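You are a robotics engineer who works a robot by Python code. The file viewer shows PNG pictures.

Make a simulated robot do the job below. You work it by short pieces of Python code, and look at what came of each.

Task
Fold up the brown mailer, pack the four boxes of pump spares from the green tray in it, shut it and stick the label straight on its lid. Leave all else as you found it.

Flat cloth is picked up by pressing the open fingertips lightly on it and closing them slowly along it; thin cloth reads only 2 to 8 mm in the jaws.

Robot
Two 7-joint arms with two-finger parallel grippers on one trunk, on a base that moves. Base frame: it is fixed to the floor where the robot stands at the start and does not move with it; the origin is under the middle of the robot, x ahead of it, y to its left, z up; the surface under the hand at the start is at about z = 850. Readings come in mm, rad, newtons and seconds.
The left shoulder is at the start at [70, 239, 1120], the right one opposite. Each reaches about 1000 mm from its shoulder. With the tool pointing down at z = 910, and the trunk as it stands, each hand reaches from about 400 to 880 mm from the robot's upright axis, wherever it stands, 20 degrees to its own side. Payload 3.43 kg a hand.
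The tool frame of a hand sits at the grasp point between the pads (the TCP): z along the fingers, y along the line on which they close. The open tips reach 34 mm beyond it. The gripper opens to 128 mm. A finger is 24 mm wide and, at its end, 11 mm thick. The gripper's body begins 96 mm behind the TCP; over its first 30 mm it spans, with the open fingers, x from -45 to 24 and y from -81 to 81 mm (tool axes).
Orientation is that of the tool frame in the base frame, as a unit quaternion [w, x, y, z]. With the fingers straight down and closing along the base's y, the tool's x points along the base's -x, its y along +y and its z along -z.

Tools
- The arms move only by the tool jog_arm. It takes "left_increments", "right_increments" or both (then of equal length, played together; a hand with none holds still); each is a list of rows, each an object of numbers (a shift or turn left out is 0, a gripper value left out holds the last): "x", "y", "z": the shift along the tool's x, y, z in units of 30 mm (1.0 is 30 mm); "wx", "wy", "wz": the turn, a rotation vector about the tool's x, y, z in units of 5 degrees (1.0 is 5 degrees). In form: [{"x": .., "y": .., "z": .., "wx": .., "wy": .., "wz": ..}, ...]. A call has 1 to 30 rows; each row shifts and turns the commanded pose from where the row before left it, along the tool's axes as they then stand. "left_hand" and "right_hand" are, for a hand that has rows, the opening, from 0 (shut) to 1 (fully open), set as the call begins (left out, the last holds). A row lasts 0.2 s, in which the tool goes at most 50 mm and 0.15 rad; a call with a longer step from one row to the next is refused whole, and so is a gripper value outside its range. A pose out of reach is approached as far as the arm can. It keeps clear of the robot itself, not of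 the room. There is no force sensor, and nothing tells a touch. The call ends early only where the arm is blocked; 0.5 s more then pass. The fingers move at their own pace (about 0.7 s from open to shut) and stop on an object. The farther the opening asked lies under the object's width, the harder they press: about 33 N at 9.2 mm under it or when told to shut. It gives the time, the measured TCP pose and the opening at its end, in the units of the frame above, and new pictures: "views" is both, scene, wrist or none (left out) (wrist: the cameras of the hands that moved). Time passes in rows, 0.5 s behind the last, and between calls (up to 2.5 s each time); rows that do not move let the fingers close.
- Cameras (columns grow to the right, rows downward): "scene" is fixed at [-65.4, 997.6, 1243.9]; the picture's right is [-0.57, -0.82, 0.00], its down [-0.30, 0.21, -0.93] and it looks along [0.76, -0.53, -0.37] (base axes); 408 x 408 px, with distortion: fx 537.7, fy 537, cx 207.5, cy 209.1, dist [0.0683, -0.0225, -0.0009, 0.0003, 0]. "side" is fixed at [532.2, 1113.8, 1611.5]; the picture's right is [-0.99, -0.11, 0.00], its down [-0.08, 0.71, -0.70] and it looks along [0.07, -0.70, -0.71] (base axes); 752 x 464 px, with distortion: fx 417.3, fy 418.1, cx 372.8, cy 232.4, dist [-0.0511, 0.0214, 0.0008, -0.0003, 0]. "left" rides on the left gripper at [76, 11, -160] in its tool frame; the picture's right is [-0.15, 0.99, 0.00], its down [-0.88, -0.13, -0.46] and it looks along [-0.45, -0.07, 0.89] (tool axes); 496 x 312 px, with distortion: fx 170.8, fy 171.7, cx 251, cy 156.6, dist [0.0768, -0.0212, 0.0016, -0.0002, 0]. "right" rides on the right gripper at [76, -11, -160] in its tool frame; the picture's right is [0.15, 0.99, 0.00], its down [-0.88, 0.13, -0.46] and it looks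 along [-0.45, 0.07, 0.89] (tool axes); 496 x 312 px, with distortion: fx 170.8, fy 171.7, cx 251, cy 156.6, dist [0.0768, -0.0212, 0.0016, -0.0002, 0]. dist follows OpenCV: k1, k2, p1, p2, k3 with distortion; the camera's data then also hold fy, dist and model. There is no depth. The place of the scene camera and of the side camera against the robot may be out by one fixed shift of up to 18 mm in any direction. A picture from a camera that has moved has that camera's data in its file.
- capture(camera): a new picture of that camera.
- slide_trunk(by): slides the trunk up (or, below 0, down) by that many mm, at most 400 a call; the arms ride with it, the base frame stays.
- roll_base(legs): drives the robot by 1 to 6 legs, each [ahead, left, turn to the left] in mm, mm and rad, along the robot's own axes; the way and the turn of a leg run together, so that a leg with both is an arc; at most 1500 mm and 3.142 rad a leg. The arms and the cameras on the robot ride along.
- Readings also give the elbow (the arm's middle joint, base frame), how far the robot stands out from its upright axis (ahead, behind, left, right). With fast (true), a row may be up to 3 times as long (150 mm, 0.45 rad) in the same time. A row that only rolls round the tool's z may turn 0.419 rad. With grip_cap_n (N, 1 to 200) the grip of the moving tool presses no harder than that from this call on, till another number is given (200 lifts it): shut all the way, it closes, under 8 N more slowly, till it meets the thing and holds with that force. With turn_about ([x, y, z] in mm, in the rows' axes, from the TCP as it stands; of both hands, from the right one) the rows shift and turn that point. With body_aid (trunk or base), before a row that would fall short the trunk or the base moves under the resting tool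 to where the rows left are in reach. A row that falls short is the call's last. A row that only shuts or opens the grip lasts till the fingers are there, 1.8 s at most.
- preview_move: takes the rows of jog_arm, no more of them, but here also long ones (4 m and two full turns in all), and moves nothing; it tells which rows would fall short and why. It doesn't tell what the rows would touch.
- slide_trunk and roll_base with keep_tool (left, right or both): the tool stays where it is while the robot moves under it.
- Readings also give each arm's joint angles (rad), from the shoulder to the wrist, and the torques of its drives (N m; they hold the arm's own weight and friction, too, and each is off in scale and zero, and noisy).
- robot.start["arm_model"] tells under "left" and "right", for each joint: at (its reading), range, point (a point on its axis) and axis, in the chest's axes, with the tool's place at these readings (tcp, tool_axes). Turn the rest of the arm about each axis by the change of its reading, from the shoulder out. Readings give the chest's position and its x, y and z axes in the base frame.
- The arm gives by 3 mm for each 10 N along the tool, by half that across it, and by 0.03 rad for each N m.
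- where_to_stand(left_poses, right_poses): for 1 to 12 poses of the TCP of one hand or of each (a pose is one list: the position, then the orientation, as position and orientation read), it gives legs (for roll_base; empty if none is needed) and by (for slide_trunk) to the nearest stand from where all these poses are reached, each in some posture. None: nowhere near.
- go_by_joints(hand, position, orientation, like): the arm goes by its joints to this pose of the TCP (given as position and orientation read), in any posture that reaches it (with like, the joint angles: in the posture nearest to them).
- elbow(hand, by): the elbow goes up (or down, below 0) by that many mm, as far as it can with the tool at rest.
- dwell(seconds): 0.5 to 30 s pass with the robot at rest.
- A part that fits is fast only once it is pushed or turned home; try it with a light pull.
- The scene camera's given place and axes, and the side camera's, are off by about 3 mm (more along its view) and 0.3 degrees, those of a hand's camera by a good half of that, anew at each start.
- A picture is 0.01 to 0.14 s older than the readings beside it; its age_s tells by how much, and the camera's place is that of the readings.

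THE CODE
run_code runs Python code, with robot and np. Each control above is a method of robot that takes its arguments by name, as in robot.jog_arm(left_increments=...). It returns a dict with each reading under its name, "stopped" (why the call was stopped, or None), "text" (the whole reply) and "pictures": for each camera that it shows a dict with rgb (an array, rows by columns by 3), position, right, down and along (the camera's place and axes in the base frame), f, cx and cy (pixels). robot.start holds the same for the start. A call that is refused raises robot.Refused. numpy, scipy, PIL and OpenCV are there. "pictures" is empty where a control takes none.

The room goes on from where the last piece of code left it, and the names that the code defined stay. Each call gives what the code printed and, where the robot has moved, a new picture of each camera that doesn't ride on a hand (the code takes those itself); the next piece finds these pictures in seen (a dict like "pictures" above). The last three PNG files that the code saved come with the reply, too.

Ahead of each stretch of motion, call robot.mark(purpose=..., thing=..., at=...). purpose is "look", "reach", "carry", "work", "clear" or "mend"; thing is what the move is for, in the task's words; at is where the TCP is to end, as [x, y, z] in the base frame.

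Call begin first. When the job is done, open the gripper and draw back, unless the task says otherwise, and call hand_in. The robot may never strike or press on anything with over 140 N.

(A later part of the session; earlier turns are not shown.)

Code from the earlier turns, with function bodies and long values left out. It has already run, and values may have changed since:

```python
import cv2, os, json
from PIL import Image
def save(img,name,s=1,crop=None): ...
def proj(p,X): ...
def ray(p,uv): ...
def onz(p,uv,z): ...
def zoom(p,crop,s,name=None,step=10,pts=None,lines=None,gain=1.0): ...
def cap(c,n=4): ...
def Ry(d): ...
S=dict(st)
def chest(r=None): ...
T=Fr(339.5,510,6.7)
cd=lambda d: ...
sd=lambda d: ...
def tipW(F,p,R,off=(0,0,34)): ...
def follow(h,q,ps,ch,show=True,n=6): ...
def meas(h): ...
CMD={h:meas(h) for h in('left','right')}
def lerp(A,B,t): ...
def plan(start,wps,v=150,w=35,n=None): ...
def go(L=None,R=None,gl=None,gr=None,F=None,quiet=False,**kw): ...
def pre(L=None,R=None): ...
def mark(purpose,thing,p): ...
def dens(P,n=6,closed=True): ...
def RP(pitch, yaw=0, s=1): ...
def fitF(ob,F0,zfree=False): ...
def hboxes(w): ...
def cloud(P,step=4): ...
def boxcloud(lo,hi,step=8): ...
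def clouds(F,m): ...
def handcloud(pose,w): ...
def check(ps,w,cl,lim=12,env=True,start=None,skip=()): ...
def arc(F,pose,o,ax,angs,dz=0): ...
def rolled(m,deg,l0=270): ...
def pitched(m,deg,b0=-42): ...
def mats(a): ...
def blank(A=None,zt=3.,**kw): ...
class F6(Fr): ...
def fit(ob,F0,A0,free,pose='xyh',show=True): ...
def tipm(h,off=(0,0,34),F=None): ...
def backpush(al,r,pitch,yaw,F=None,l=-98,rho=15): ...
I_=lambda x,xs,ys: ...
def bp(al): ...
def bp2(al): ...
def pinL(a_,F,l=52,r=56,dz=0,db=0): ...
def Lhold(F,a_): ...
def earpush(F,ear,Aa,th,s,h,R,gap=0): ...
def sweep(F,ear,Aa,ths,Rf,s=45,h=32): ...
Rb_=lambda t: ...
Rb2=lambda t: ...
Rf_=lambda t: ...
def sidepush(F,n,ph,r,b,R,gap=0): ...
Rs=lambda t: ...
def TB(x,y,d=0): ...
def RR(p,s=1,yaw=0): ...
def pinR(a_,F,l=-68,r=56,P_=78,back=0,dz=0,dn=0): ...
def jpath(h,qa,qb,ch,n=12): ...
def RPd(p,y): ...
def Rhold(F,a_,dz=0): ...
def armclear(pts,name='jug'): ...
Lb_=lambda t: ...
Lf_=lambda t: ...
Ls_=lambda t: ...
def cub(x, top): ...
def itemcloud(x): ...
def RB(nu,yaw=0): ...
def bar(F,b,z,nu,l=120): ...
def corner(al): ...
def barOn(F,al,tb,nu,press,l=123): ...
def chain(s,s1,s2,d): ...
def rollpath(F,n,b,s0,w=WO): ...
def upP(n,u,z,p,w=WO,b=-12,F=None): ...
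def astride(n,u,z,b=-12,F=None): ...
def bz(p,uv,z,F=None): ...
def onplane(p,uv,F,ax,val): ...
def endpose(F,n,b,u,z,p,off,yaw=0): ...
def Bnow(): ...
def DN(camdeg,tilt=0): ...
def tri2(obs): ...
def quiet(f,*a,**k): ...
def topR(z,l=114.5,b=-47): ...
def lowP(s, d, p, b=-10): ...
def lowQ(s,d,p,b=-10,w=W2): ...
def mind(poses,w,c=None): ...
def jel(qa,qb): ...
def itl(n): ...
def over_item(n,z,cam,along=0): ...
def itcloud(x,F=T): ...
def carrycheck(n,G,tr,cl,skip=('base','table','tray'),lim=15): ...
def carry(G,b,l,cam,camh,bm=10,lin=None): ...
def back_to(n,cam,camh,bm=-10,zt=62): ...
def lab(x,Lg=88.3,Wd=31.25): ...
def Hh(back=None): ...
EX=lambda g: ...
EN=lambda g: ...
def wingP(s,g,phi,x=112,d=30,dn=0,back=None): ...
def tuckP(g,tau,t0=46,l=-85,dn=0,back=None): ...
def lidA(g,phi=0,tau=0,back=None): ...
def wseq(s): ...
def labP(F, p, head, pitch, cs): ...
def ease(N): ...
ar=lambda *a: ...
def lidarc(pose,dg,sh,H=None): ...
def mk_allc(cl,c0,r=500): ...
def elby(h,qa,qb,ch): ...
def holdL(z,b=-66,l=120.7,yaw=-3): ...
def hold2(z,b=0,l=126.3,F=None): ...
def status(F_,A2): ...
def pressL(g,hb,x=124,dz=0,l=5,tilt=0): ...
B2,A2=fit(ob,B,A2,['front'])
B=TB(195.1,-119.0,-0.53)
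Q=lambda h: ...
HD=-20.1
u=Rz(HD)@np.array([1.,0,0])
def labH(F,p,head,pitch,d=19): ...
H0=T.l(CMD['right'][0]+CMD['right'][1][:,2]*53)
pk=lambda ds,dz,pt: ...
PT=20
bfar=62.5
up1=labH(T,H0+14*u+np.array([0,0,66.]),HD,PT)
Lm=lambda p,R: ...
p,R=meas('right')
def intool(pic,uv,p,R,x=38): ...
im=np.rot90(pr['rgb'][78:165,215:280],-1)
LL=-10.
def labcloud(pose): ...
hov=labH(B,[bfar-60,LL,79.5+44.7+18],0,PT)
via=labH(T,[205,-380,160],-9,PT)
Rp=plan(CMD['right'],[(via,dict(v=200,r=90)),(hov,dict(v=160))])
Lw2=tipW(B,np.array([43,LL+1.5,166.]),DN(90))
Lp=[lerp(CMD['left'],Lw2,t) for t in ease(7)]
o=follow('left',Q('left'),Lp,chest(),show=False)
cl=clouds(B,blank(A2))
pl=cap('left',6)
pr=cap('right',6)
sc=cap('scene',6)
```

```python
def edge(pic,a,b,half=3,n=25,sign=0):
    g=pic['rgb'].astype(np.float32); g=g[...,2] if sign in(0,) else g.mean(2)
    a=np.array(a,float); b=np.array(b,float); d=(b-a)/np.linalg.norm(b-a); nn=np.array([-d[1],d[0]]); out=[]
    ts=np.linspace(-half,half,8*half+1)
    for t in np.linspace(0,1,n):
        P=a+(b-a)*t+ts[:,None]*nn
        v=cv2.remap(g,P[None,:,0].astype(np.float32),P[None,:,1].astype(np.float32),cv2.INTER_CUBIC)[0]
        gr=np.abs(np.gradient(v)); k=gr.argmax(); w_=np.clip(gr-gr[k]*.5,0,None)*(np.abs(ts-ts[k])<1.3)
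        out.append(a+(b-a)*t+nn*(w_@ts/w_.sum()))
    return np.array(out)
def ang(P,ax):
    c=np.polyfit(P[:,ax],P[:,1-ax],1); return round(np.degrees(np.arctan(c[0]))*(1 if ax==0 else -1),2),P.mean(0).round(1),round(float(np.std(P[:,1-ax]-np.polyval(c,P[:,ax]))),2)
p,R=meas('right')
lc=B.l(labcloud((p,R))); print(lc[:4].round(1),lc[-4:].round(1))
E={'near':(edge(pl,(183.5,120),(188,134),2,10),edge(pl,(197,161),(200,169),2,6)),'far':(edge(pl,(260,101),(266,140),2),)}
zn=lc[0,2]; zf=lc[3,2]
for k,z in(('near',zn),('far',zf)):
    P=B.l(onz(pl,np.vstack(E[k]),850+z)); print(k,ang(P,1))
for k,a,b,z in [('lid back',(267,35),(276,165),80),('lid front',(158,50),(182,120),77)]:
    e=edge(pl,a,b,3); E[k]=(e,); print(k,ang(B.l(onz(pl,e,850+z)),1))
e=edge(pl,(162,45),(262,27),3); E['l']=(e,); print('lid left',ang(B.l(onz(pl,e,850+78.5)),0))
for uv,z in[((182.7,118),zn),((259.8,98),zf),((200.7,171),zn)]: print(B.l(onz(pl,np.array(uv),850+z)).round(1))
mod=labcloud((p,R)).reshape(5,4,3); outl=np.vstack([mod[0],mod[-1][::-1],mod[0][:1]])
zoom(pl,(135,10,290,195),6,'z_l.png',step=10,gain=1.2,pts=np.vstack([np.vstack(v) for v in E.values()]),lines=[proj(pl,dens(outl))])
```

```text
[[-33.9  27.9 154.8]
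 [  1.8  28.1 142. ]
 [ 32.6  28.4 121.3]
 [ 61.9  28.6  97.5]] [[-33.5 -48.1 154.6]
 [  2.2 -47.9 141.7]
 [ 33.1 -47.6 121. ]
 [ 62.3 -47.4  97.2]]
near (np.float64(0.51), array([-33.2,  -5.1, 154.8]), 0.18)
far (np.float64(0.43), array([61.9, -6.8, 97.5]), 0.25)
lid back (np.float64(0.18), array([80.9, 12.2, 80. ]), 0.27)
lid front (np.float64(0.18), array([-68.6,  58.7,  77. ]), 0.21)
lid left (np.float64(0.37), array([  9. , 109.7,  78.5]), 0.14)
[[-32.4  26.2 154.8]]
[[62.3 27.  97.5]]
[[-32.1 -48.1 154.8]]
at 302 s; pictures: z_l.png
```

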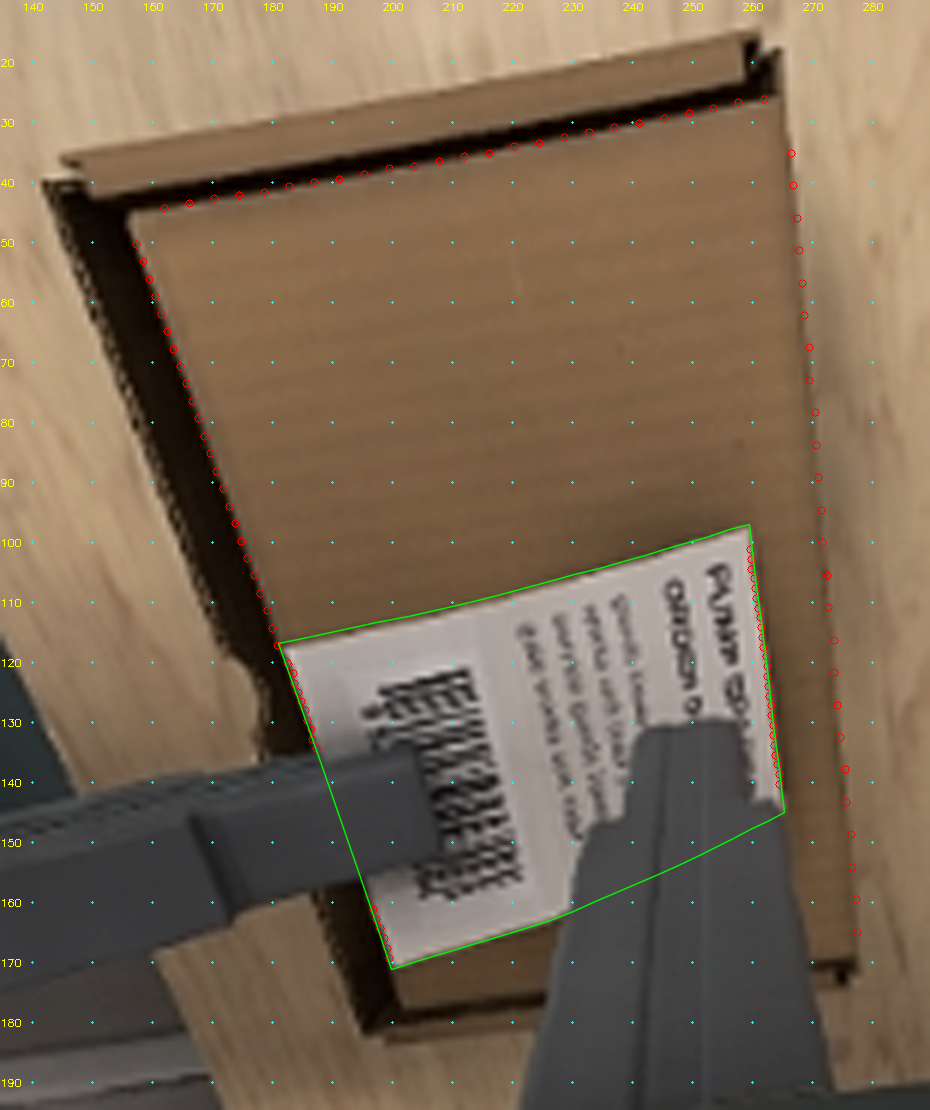

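```python
hd=-0.4
arc=lambda a,rad:labH(B,[bfar-rad*cd(a),LL,79.6+rad*sd(a)],hd,PT)
t0=arc(36.7,74.8)
Rp=[lerp(CMD['right'],t0,t) for t in (.3,.68,1.)]+[arc(a,74.8+.8*(36.7-a)/30.7) for a in (31,25,19,14,10,7.3,6)]
Lpre=tipW(B,np.array([42,LL+.5,98.]),DN(90))
Lp=[lerp(CMD['left'],Lpre,t) for t in ease(len(Rp))]
for h,P in(('right',Rp),('left',Lp)):
    o=follow(h,Q(h),P,chest(),show=False); print(h,max(x[1] for x in o),min(x[2] for x in o)); assert max(x[1] for x in o)<1
cl=clouds(B,blank(A2)); cl['L']=handcloud(Lpre,0)
check(Rp,0,cl,lim=25)
assert pre(L=Lp,R=Rp)
mark('carry','label',Rp[-1])
go(L=Lp,R=Rp,F=B)
print(tipm('right',F=B),tipm('left',F=B))
pl=cap('left',6); pr=cap('right',6); sc=cap('scene',6)
zoom(pl,(110,0,320,200),5,'z_l.png',step=10,gain=1.2)
zoom(pr,(190,50,350,200),6,'z_r.png',step=10,gain=1.4)
zoom(sc,(225,140,385,240),7,'z_sc.png',step=10,gain=1.3)
```

```text
right 2.3373615215682286e-06 0.3085225093950677
left 4.204970164763132e-06 0.5451724378449141
close: {'tip+/lid': (7.7, 9), 'fin+/tuck': (14.1, 9), 'fin+/front': (16.3, 9), 'fin+/lid': (15.5, 9), 'tip-/lid': (18.0, 9), 'tip+/tuck': (17.6, 9), 'tip+/front': (22.5, 9)}
preview: every row is in reach
t 304.8 rows 10
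left tcp [ 44.6 -10.4 132.4] dev [ 2.6 -0.9  0.4] [ 0.   0.2 -0. ] grip 0.0 q [ 1.62  0.1  -2.09  1.29  1.78 -1.1  -0.46] elbow [ 75. 127. 518.]
right tcp [-61.8  -9.6 106.4] dev [0.6 0.1 0.8] [-0.2  0.2  0.1] grip 0.0 q [-0.06 -0.08 -0.65  1.98 -0.83 -0.97 -0.87] elbow [-354. -311.   84.]
[-29.9  -9.8  94.6] [ 44.5 -10.4  98.4]
at 305 s; pictures: scene, side, z_l.png, z_r.png, z_sc.png
```

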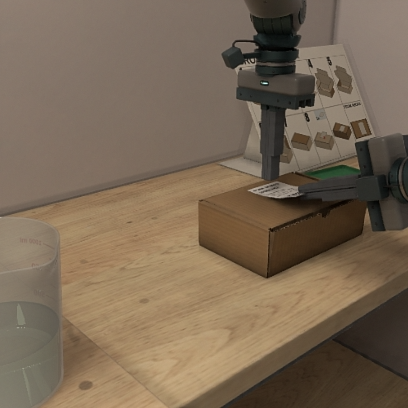

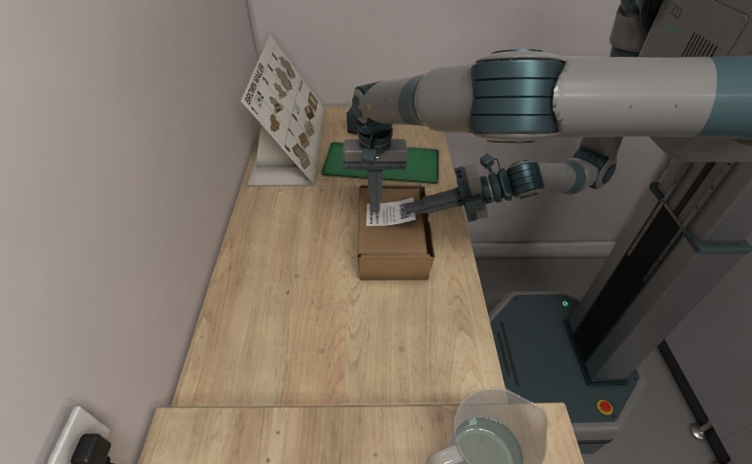

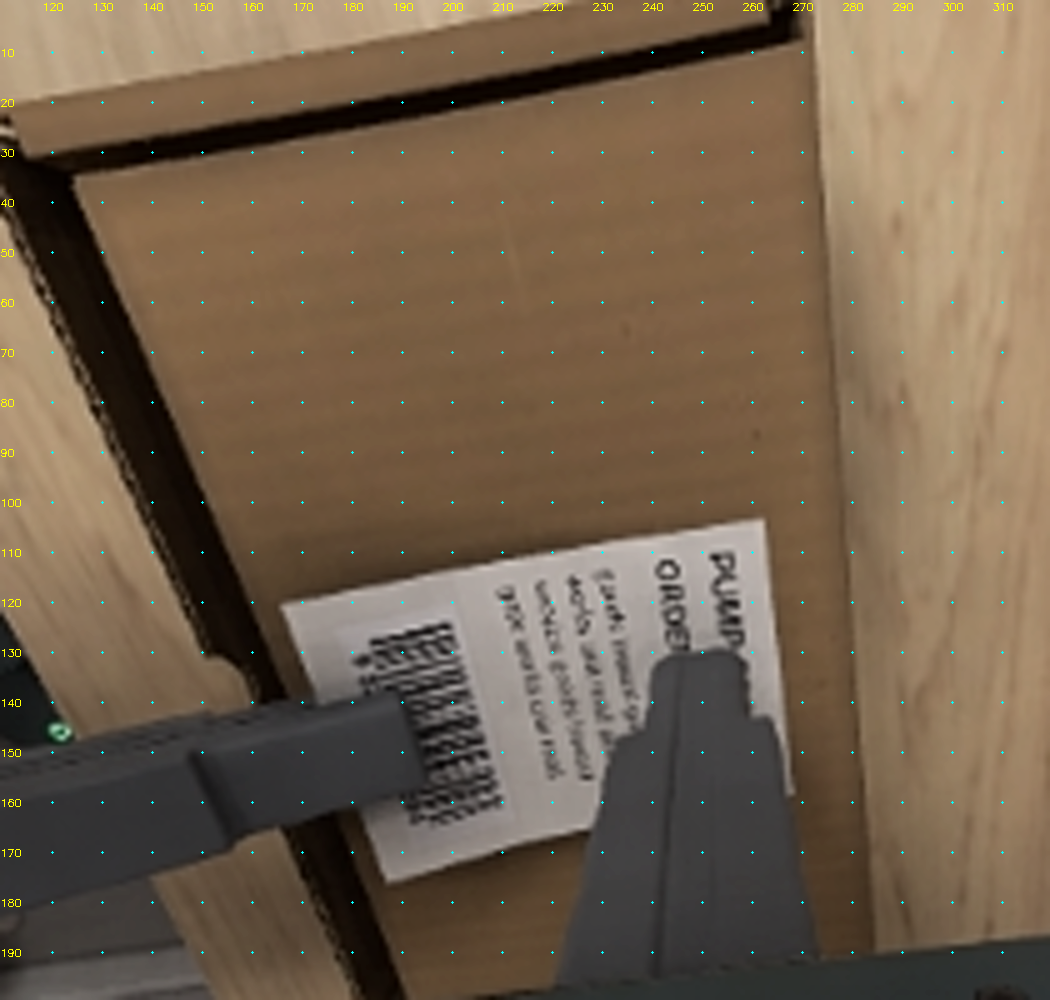

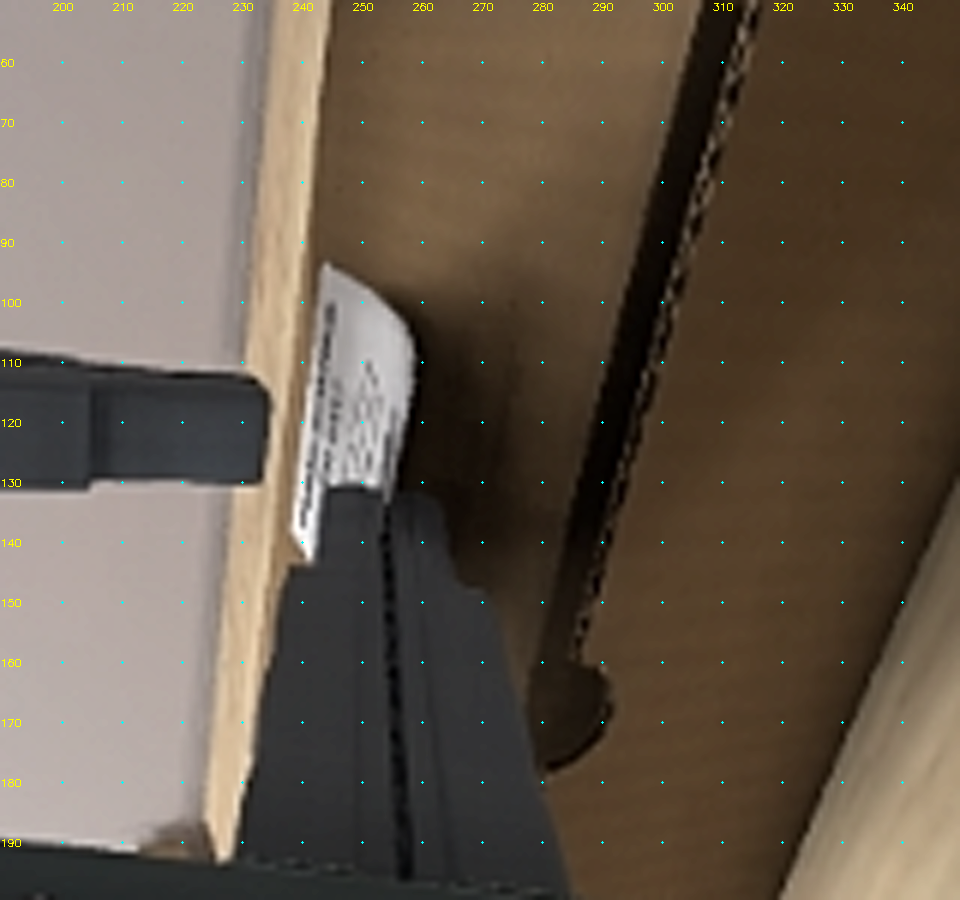

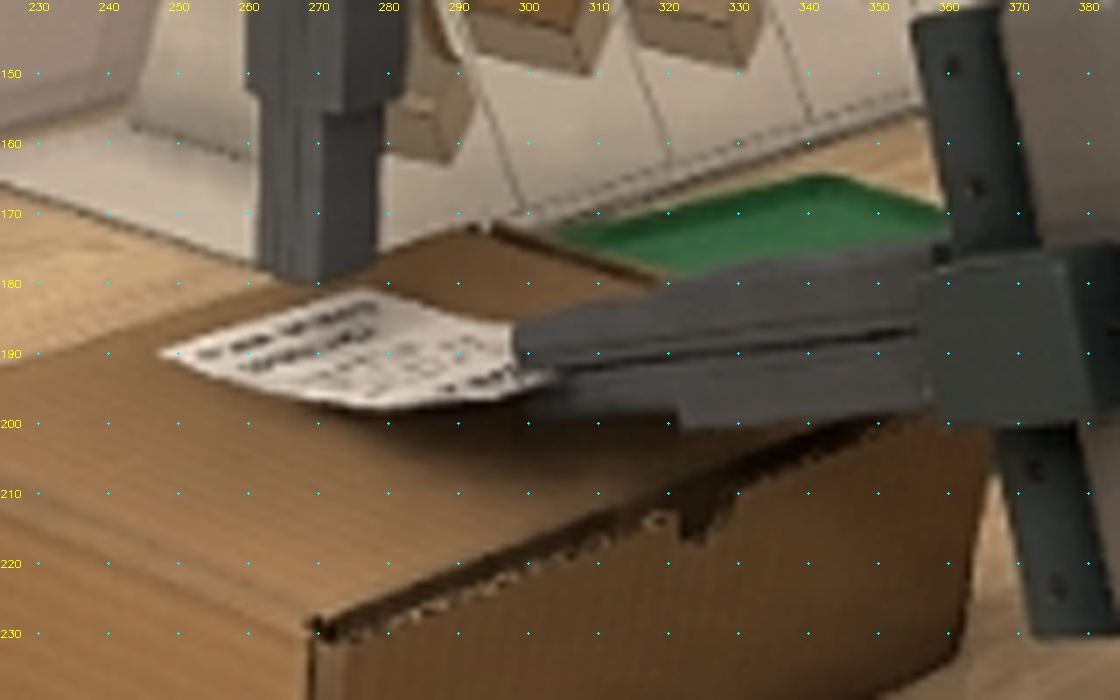

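```python
RL=Ry(-1.5)@DN(90)
Lpress=tipW(B,np.array([40.5,LL+.7,76.0]),RL)
Lp=[lerp(CMD['left'],Lpress,t) for t in (.25,.55,.75,.88,.96,1)]
o=follow('left',Q('left'),Lp,chest(),show=False); assert max(x[1] for x in o)<1
tq0=np.array(S['left_joint torques'])
mark('work','label',Lpress)
go(L=Lp,F=B)
print(tipm('left',F=B),tipm('right',F=B),(np.array(S['left_joint torques'])-tq0).round(1))
pl=cap('left',6); pr=cap('right',6); sc=cap('scene',6)
zoom(pr,(190,50,350,200),6,'z_r.png',step=10,gain=1.4)
zoom(sc,(225,140,385,240),7,'z_sc.png',step=10,gain=1.3)
```

```text
t 306.2 rows 6
left tcp [ 41.5  -9.6 113.5] dev [ 1.8 -0.3  3.5] [-0.1  0.  -0. ] grip 0.0 q [ 1.6   0.11 -2.1   1.31  1.73 -1.06 -0.42] elbow [ 73. 129. 505.]
[42.3 -9.6 79.5] [-30.   -9.6  94.6] [-4.  -1.3 -1.6  0.4  0.   0.1  0.1]
at 306 s; pictures: scene, side, z_r.png, z_sc.png
```

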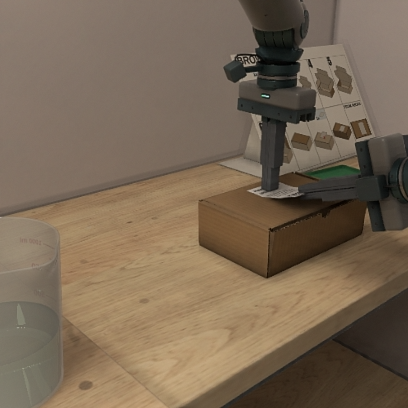

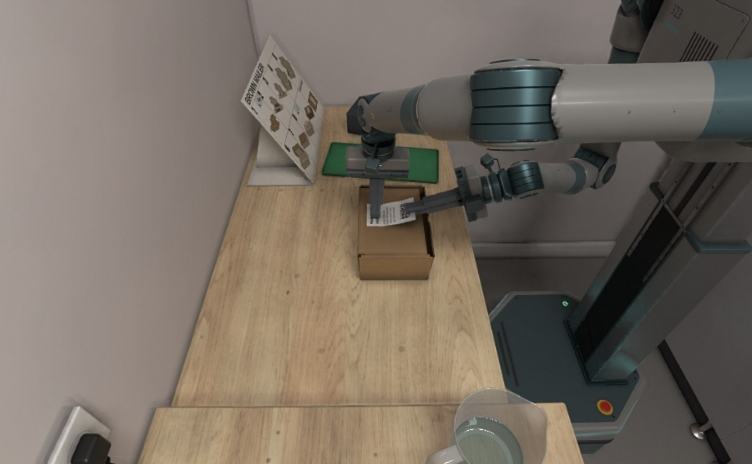

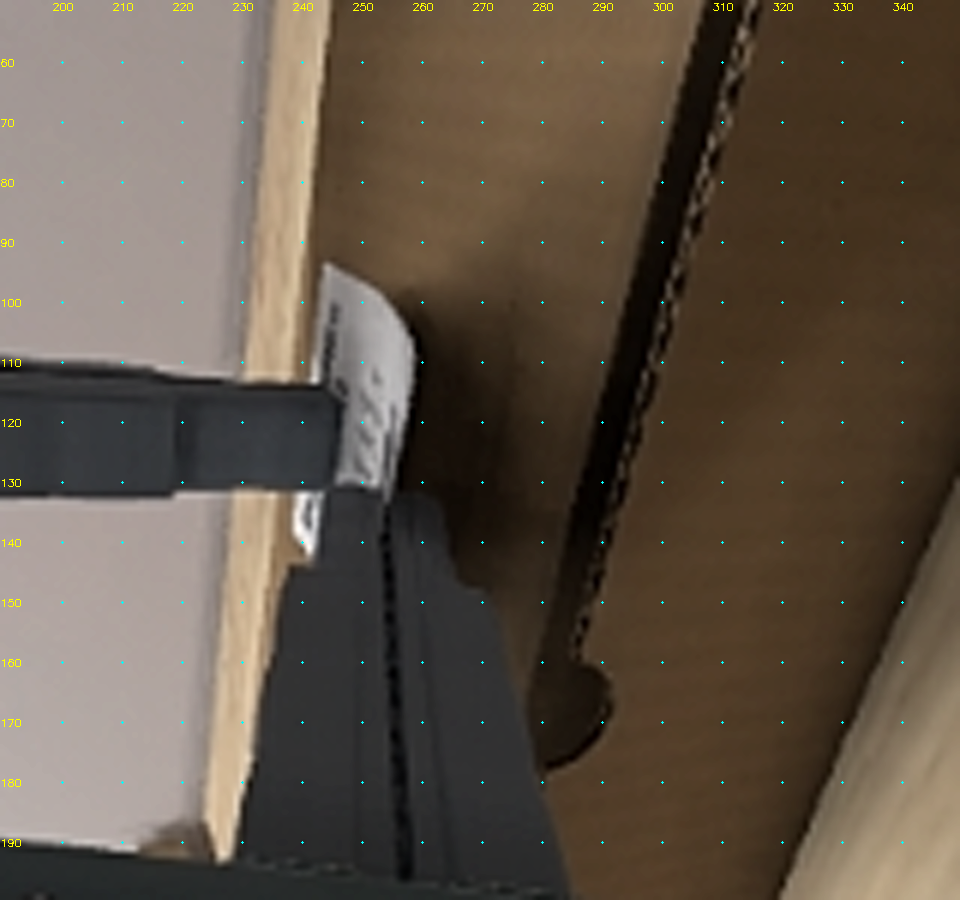

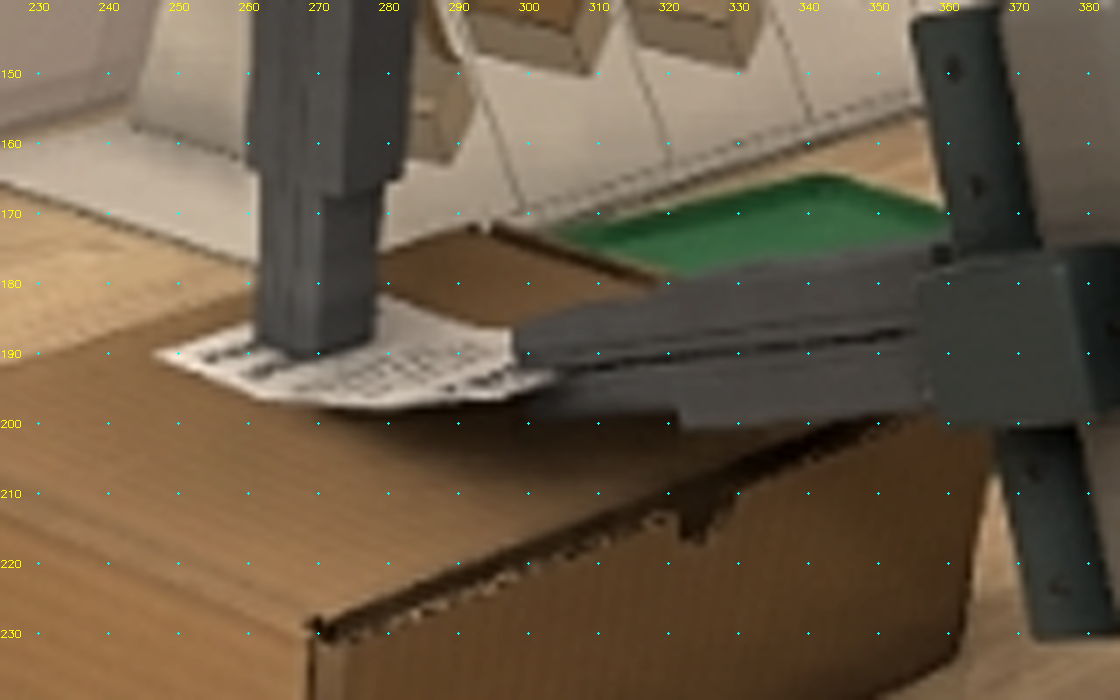

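```python
p0,R0=CMD['right']
Rp=[(p0+np.array([0,0,1.]),R0),(p0+np.array([0,0,1.5]),R0)]+[(p0-d*R0[:,2]+np.array([0,0,1.5-.08*d]),R0) for d in (4,12,22,33,43,50)]
o=follow('right',Q('right'),Rp,chest(),show=False); print(min(x[2] for x in o)); assert max(x[1] for x in o)<1
check(Rp,8,clouds(B,blank(A2)),lim=15)
mark('clear','label',Rp[-1])
go(R=Rp,gr=8/128,F=B)
print(tipm('left',F=B),tipm('right',F=B))
pl=cap('left',6); pr=cap('right',6); sc=cap('scene',6)
zoom(pl,(110,0,320,200),5,'z_l.png',step=10,gain=1.2)
zoom(pr,(190,50,350,200),6,'z_r.png',step=10,gain=1.4)
zoom(sc,(225,140,385,240),7,'z_sc.png',step=10,gain=1.3)
```

```text
0.33175050865315503
close: {'fin+/front': (13.4, 2), 'tip+/lid': (5.5, 0.5), 'fin+/lid': (13.3, 0.5), 'tip+/tuck': (12.8, 5), 'fin+/tuck': (12.2, 0.5)}
t 308.6 rows 8
right tcp [-109.7   -8.6  119.1] dev [-0.2  0.7 -1.1] [ 0.2 -0.2  0.1] grip 8.4 q [-0.15 -0.08 -0.7   2.09 -0.89 -0.99 -0.89] elbow [-395. -312.   87.]
[42.1 -9.8 79.4] [-77.7  -8.7 107.6]
at 309 s; pictures: scene, side, z_l.png, z_r.png, z_sc.png
```

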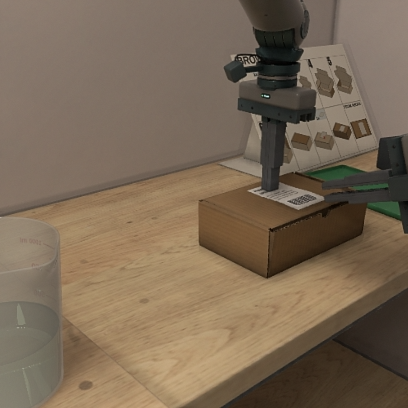

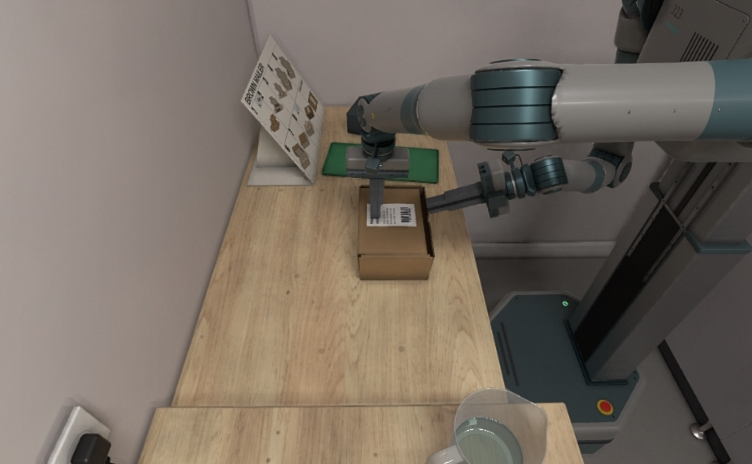

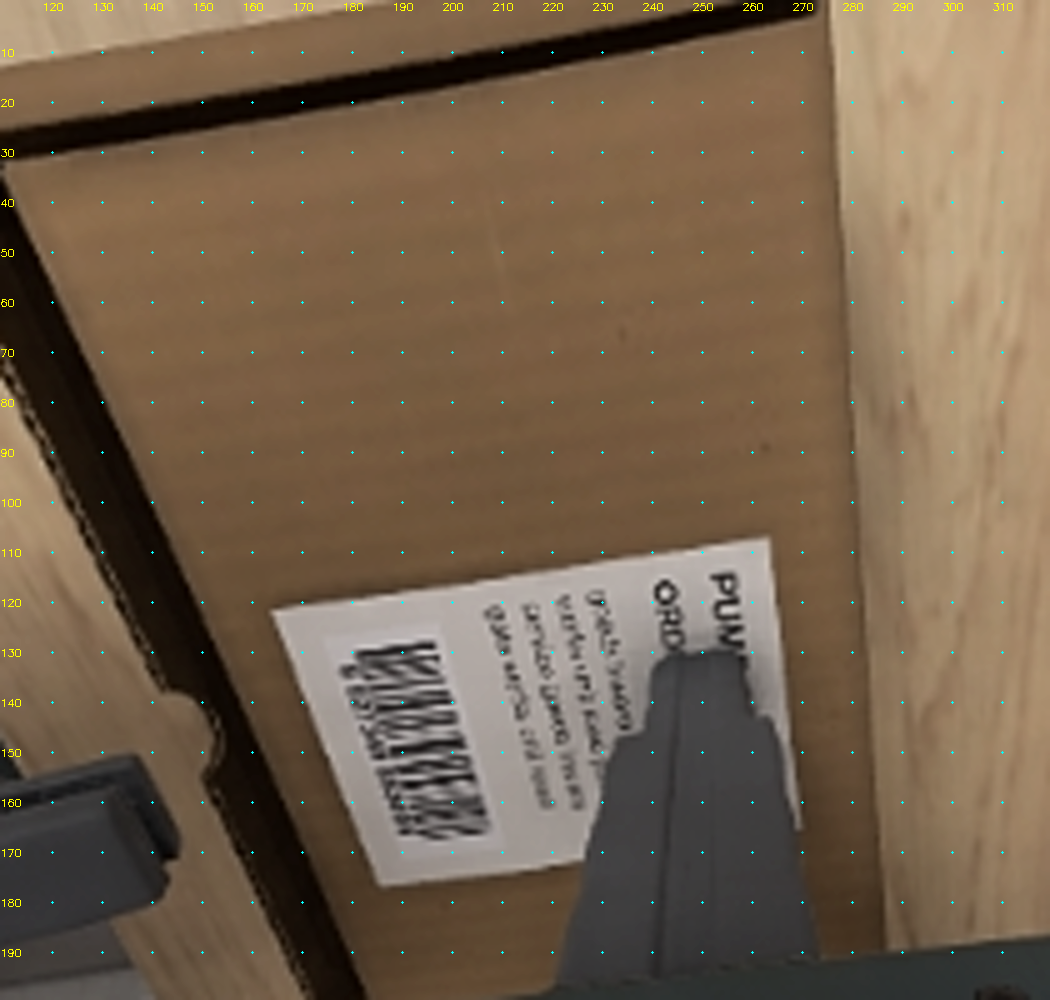

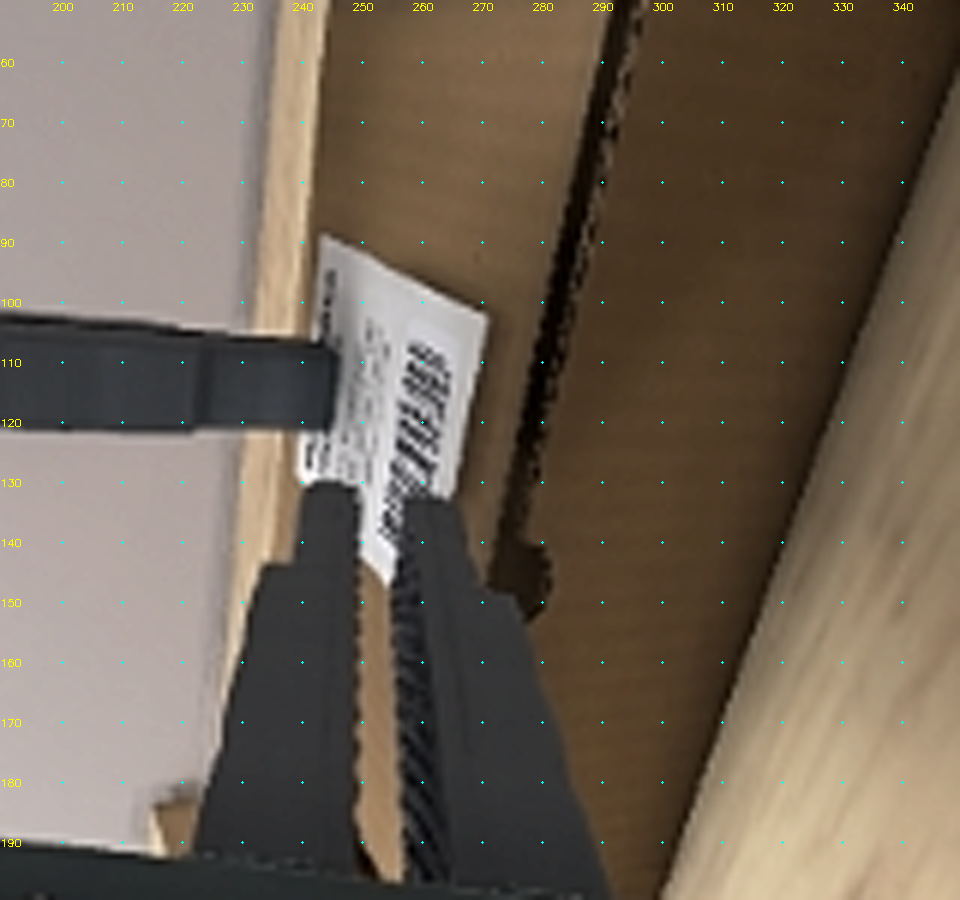

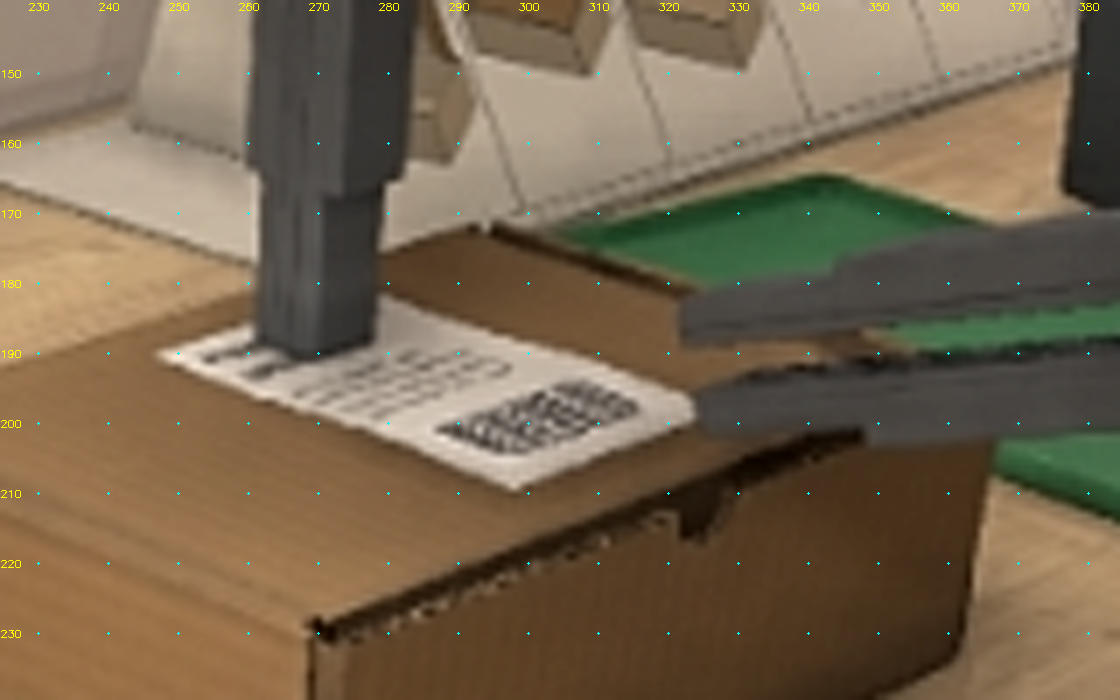

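```python
cs_=[B.l(onz(pl,np.array(uv),850+z))[0] for uv,z in[((163.8,121.5),77.8),((263.3,107),80),((185.3,176.6),77.8)]]; print(np.round(cs_,1))
cb=(cs_[0][0]+cs_[1][0])/2; cl_=(cs_[0][1]+cs_[2][1])/2; print(cb,cl_)
Lc=lambda b,z:tipW(B,np.array([b-1.6,cl_+.5,z]),RL)
Lp=[Lc(42,81),Lc(39,88),Lc(28,91),Lc(15,91),Lc(cb+1,88),Lc(cb,83),Lc(cb,79),Lc(cb,76),Lc(cb,74.6)]
Rc1=labP(T,np.array([62,-215,150.]),-3,20,-1)
Rv=labP(B,np.array([-112,-25,128.]),-1,20,-1)
Rp=plan(CMD['right'],[(Rv,dict(v=80,r=25)),(Rc1,dict(v=90))]); print(len(Rp))
for h,P in(('right',Rp),('left',Lp)):
    o=follow(h,Q(h),P,chest(),show=False); print(h,max(x[1] for x in o),min(x[2] for x in o)); assert max(x[1] for x in o)<1
check(Rp,8,clouds(B,blank(A2)),lim=20)
N=max(len(Lp),len(Rp)); assert pre(L=Lp+[Lp[-1]]*(N-len(Lp)),R=Rp+[Rp[-1]]*(N-len(Rp)))
mark('work','label',Lp[-1])
go(L=Lp,R=Rp,F=B)
print(tipm('left',F=B))
pl=cap('left',6); sc=cap('scene',6)
zoom(pl,(130,0,340,200),5,'z_l.png',step=10,gain=1.2)
zoom(sc,(225,140,385,240),7,'z_sc.png',step=10,gain=1.3)
```

```text
[[-50.1  27.8  77.8]
 [ 62.   27.6  80. ]
 [-50.5 -46.6  77.8]]
5.952828075408068 -9.402479862808057
8
right 4.345979369651346e-06 0.13182090386930279
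left 7.290771382145196e-06 0.4996229707289035
close: {}
preview: every row is in reach
t 310.6 rows 9
left tcp [  6.4 -11.6 112.2] dev [ 3.  -2.7  3.6] [-0.2  0.1 -0. ] grip 0.0 q [ 1.63  0.13 -2.13  1.44  1.69 -1.02 -0.3 ] elbow [ 74. 137. 519.]
right tcp [-164.2  -96.7  161.7] dev [-0.1 -0.8  0.1] [-0.1 -0.2  0.3] grip 8.4 q [-0.27  0.06 -0.66  2.39 -0.81 -1.09 -0.98] elbow [-447. -372.   88.]
[  7.3 -11.8  78.2]
at 311 s; pictures: scene, side, z_l.png, z_sc.png
```

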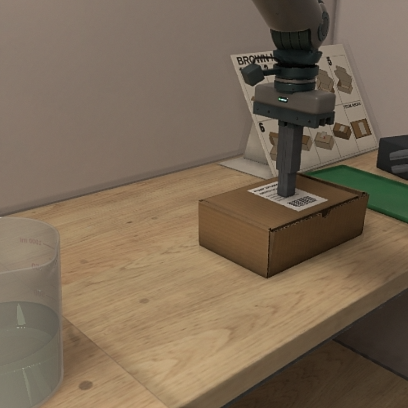

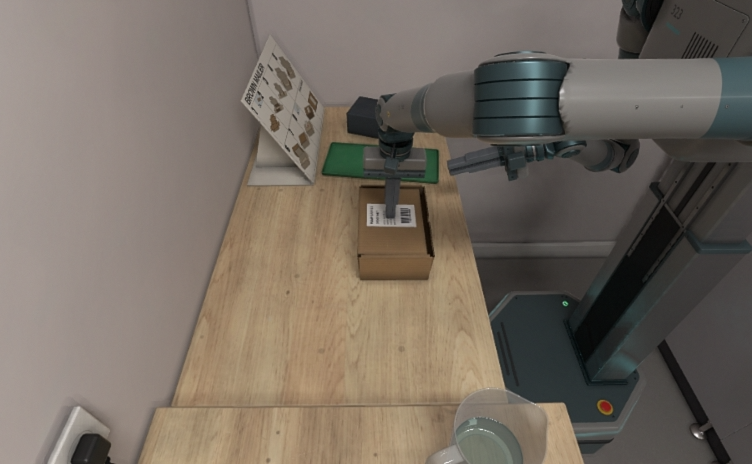

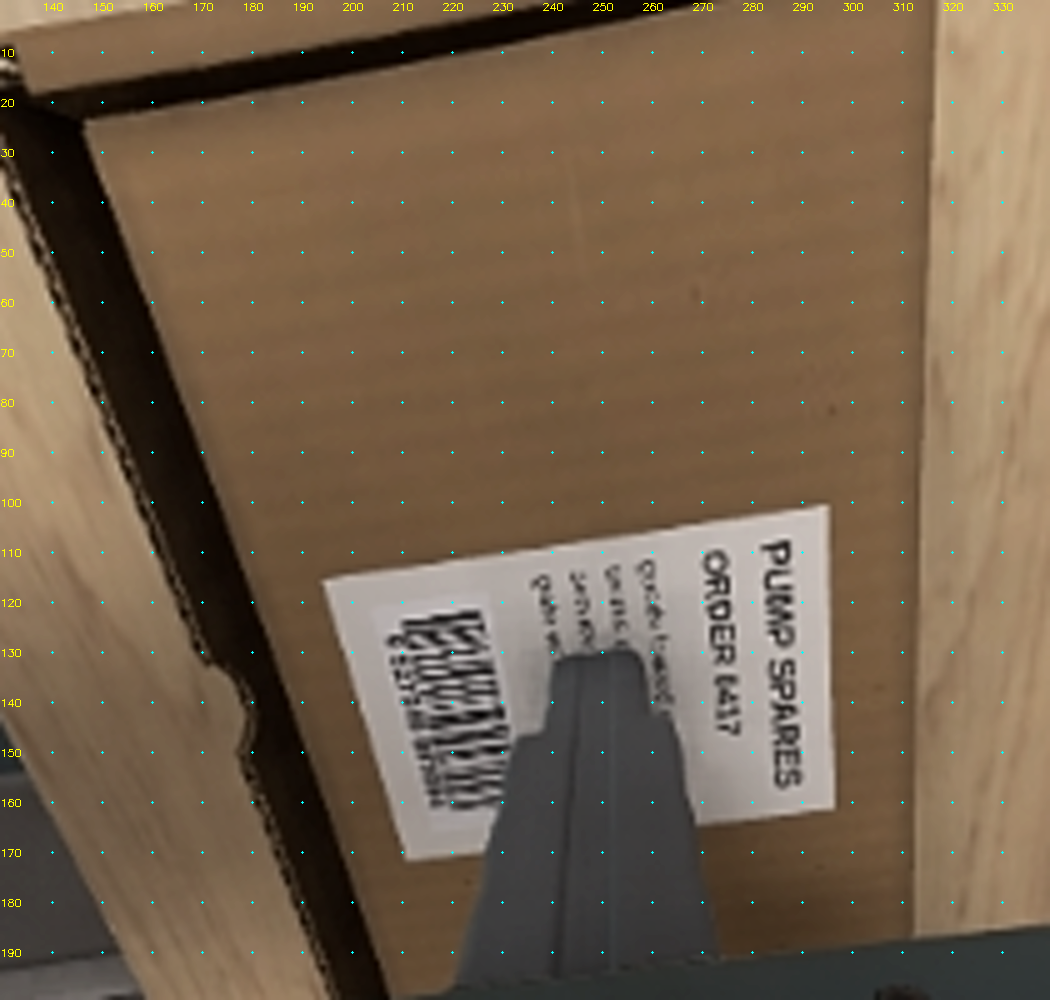

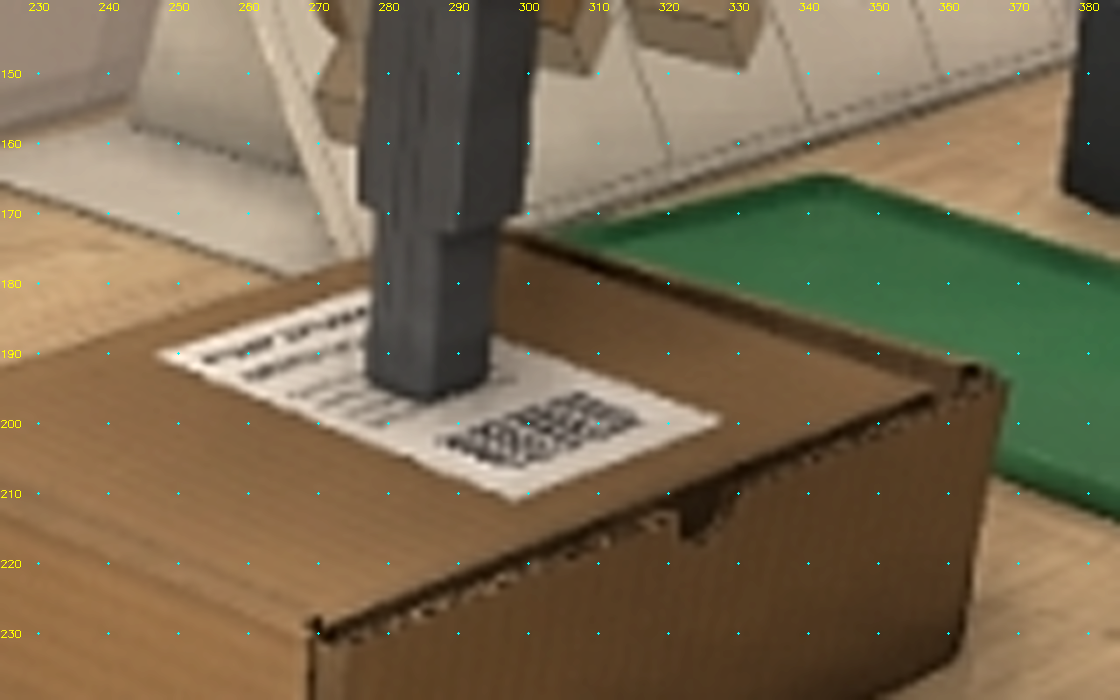

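```python
RL2=Ry(-2.0)@DN(90)
Lw_=tipW(B,np.array([cb-1.6,cl_+.5,74.2]),RL2)
mark('work','label',Lw_)
go(L=[Lw_,Lw_],gl=30/128,F=B)
print(tipm('left',F=B))
pl=cap('left',4); z1=zoom(pl,(150,80,340,200),5,None,step=10,gain=1.2)
assert abs(S['left_grip_width']-30)<6
go(L=[Lw_],gl=58/128,F=B)
pl=cap('left',4); z2=zoom(pl,(150,80,340,200),5,None,step=10,gain=1.2)
assert abs(S['left_grip_width']-58)<6
go(L=[Lw_,Lw_],gl=86/128,F=B)
print(tipm('left',(0,48,34),F=B),tipm('left',(0,-48,34),F=B))
pl=cap('left',4); z3=zoom(pl,(150,80,340,200),5,None,step=10,gain=1.2)
Image.fromarray(np.vstack([z1,z2,z3])).save('z_l.png')
sc=cap('scene',6); zoom(sc,(185,140,385,290),6,'z_sc.png',step=10,gain=1.3)
```

```text
t 311.2 rows 2
left tcp [  5.6 -10.7 111.3] dev [ 2.5 -1.8  3.1] [-0.1 -0.1  0.2] grip 29.9 q [ 1.63  0.13 -2.13  1.46  1.67 -1.02 -0.28] elbow [ 72. 137. 522.]
[  6.9 -10.8  77.3]
t 311.7 rows 1
left tcp [  6.9 -11.7 112.4] dev [ 3.8 -2.8  4.2] [ 0.1  0.2 -0.2] grip 58.0 q [ 1.63  0.13 -2.13  1.45  1.68 -1.02 -0.29] elbow [ 72. 137. 522.]
t 312.5 rows 2
left tcp [  7.3 -10.2 111.9] dev [ 4.1 -1.3  3.7] [ 0.1  0.2 -0.2] grip 85.4 q [ 1.63  0.13 -2.13  1.45  1.68 -1.02 -0.29] elbow [ 72. 137. 522.]
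[ 56.3 -10.3  79.4] [-39.6 -10.   76.4]
at 313 s; pictures: scene, side, z_l.png, z_sc.png
```

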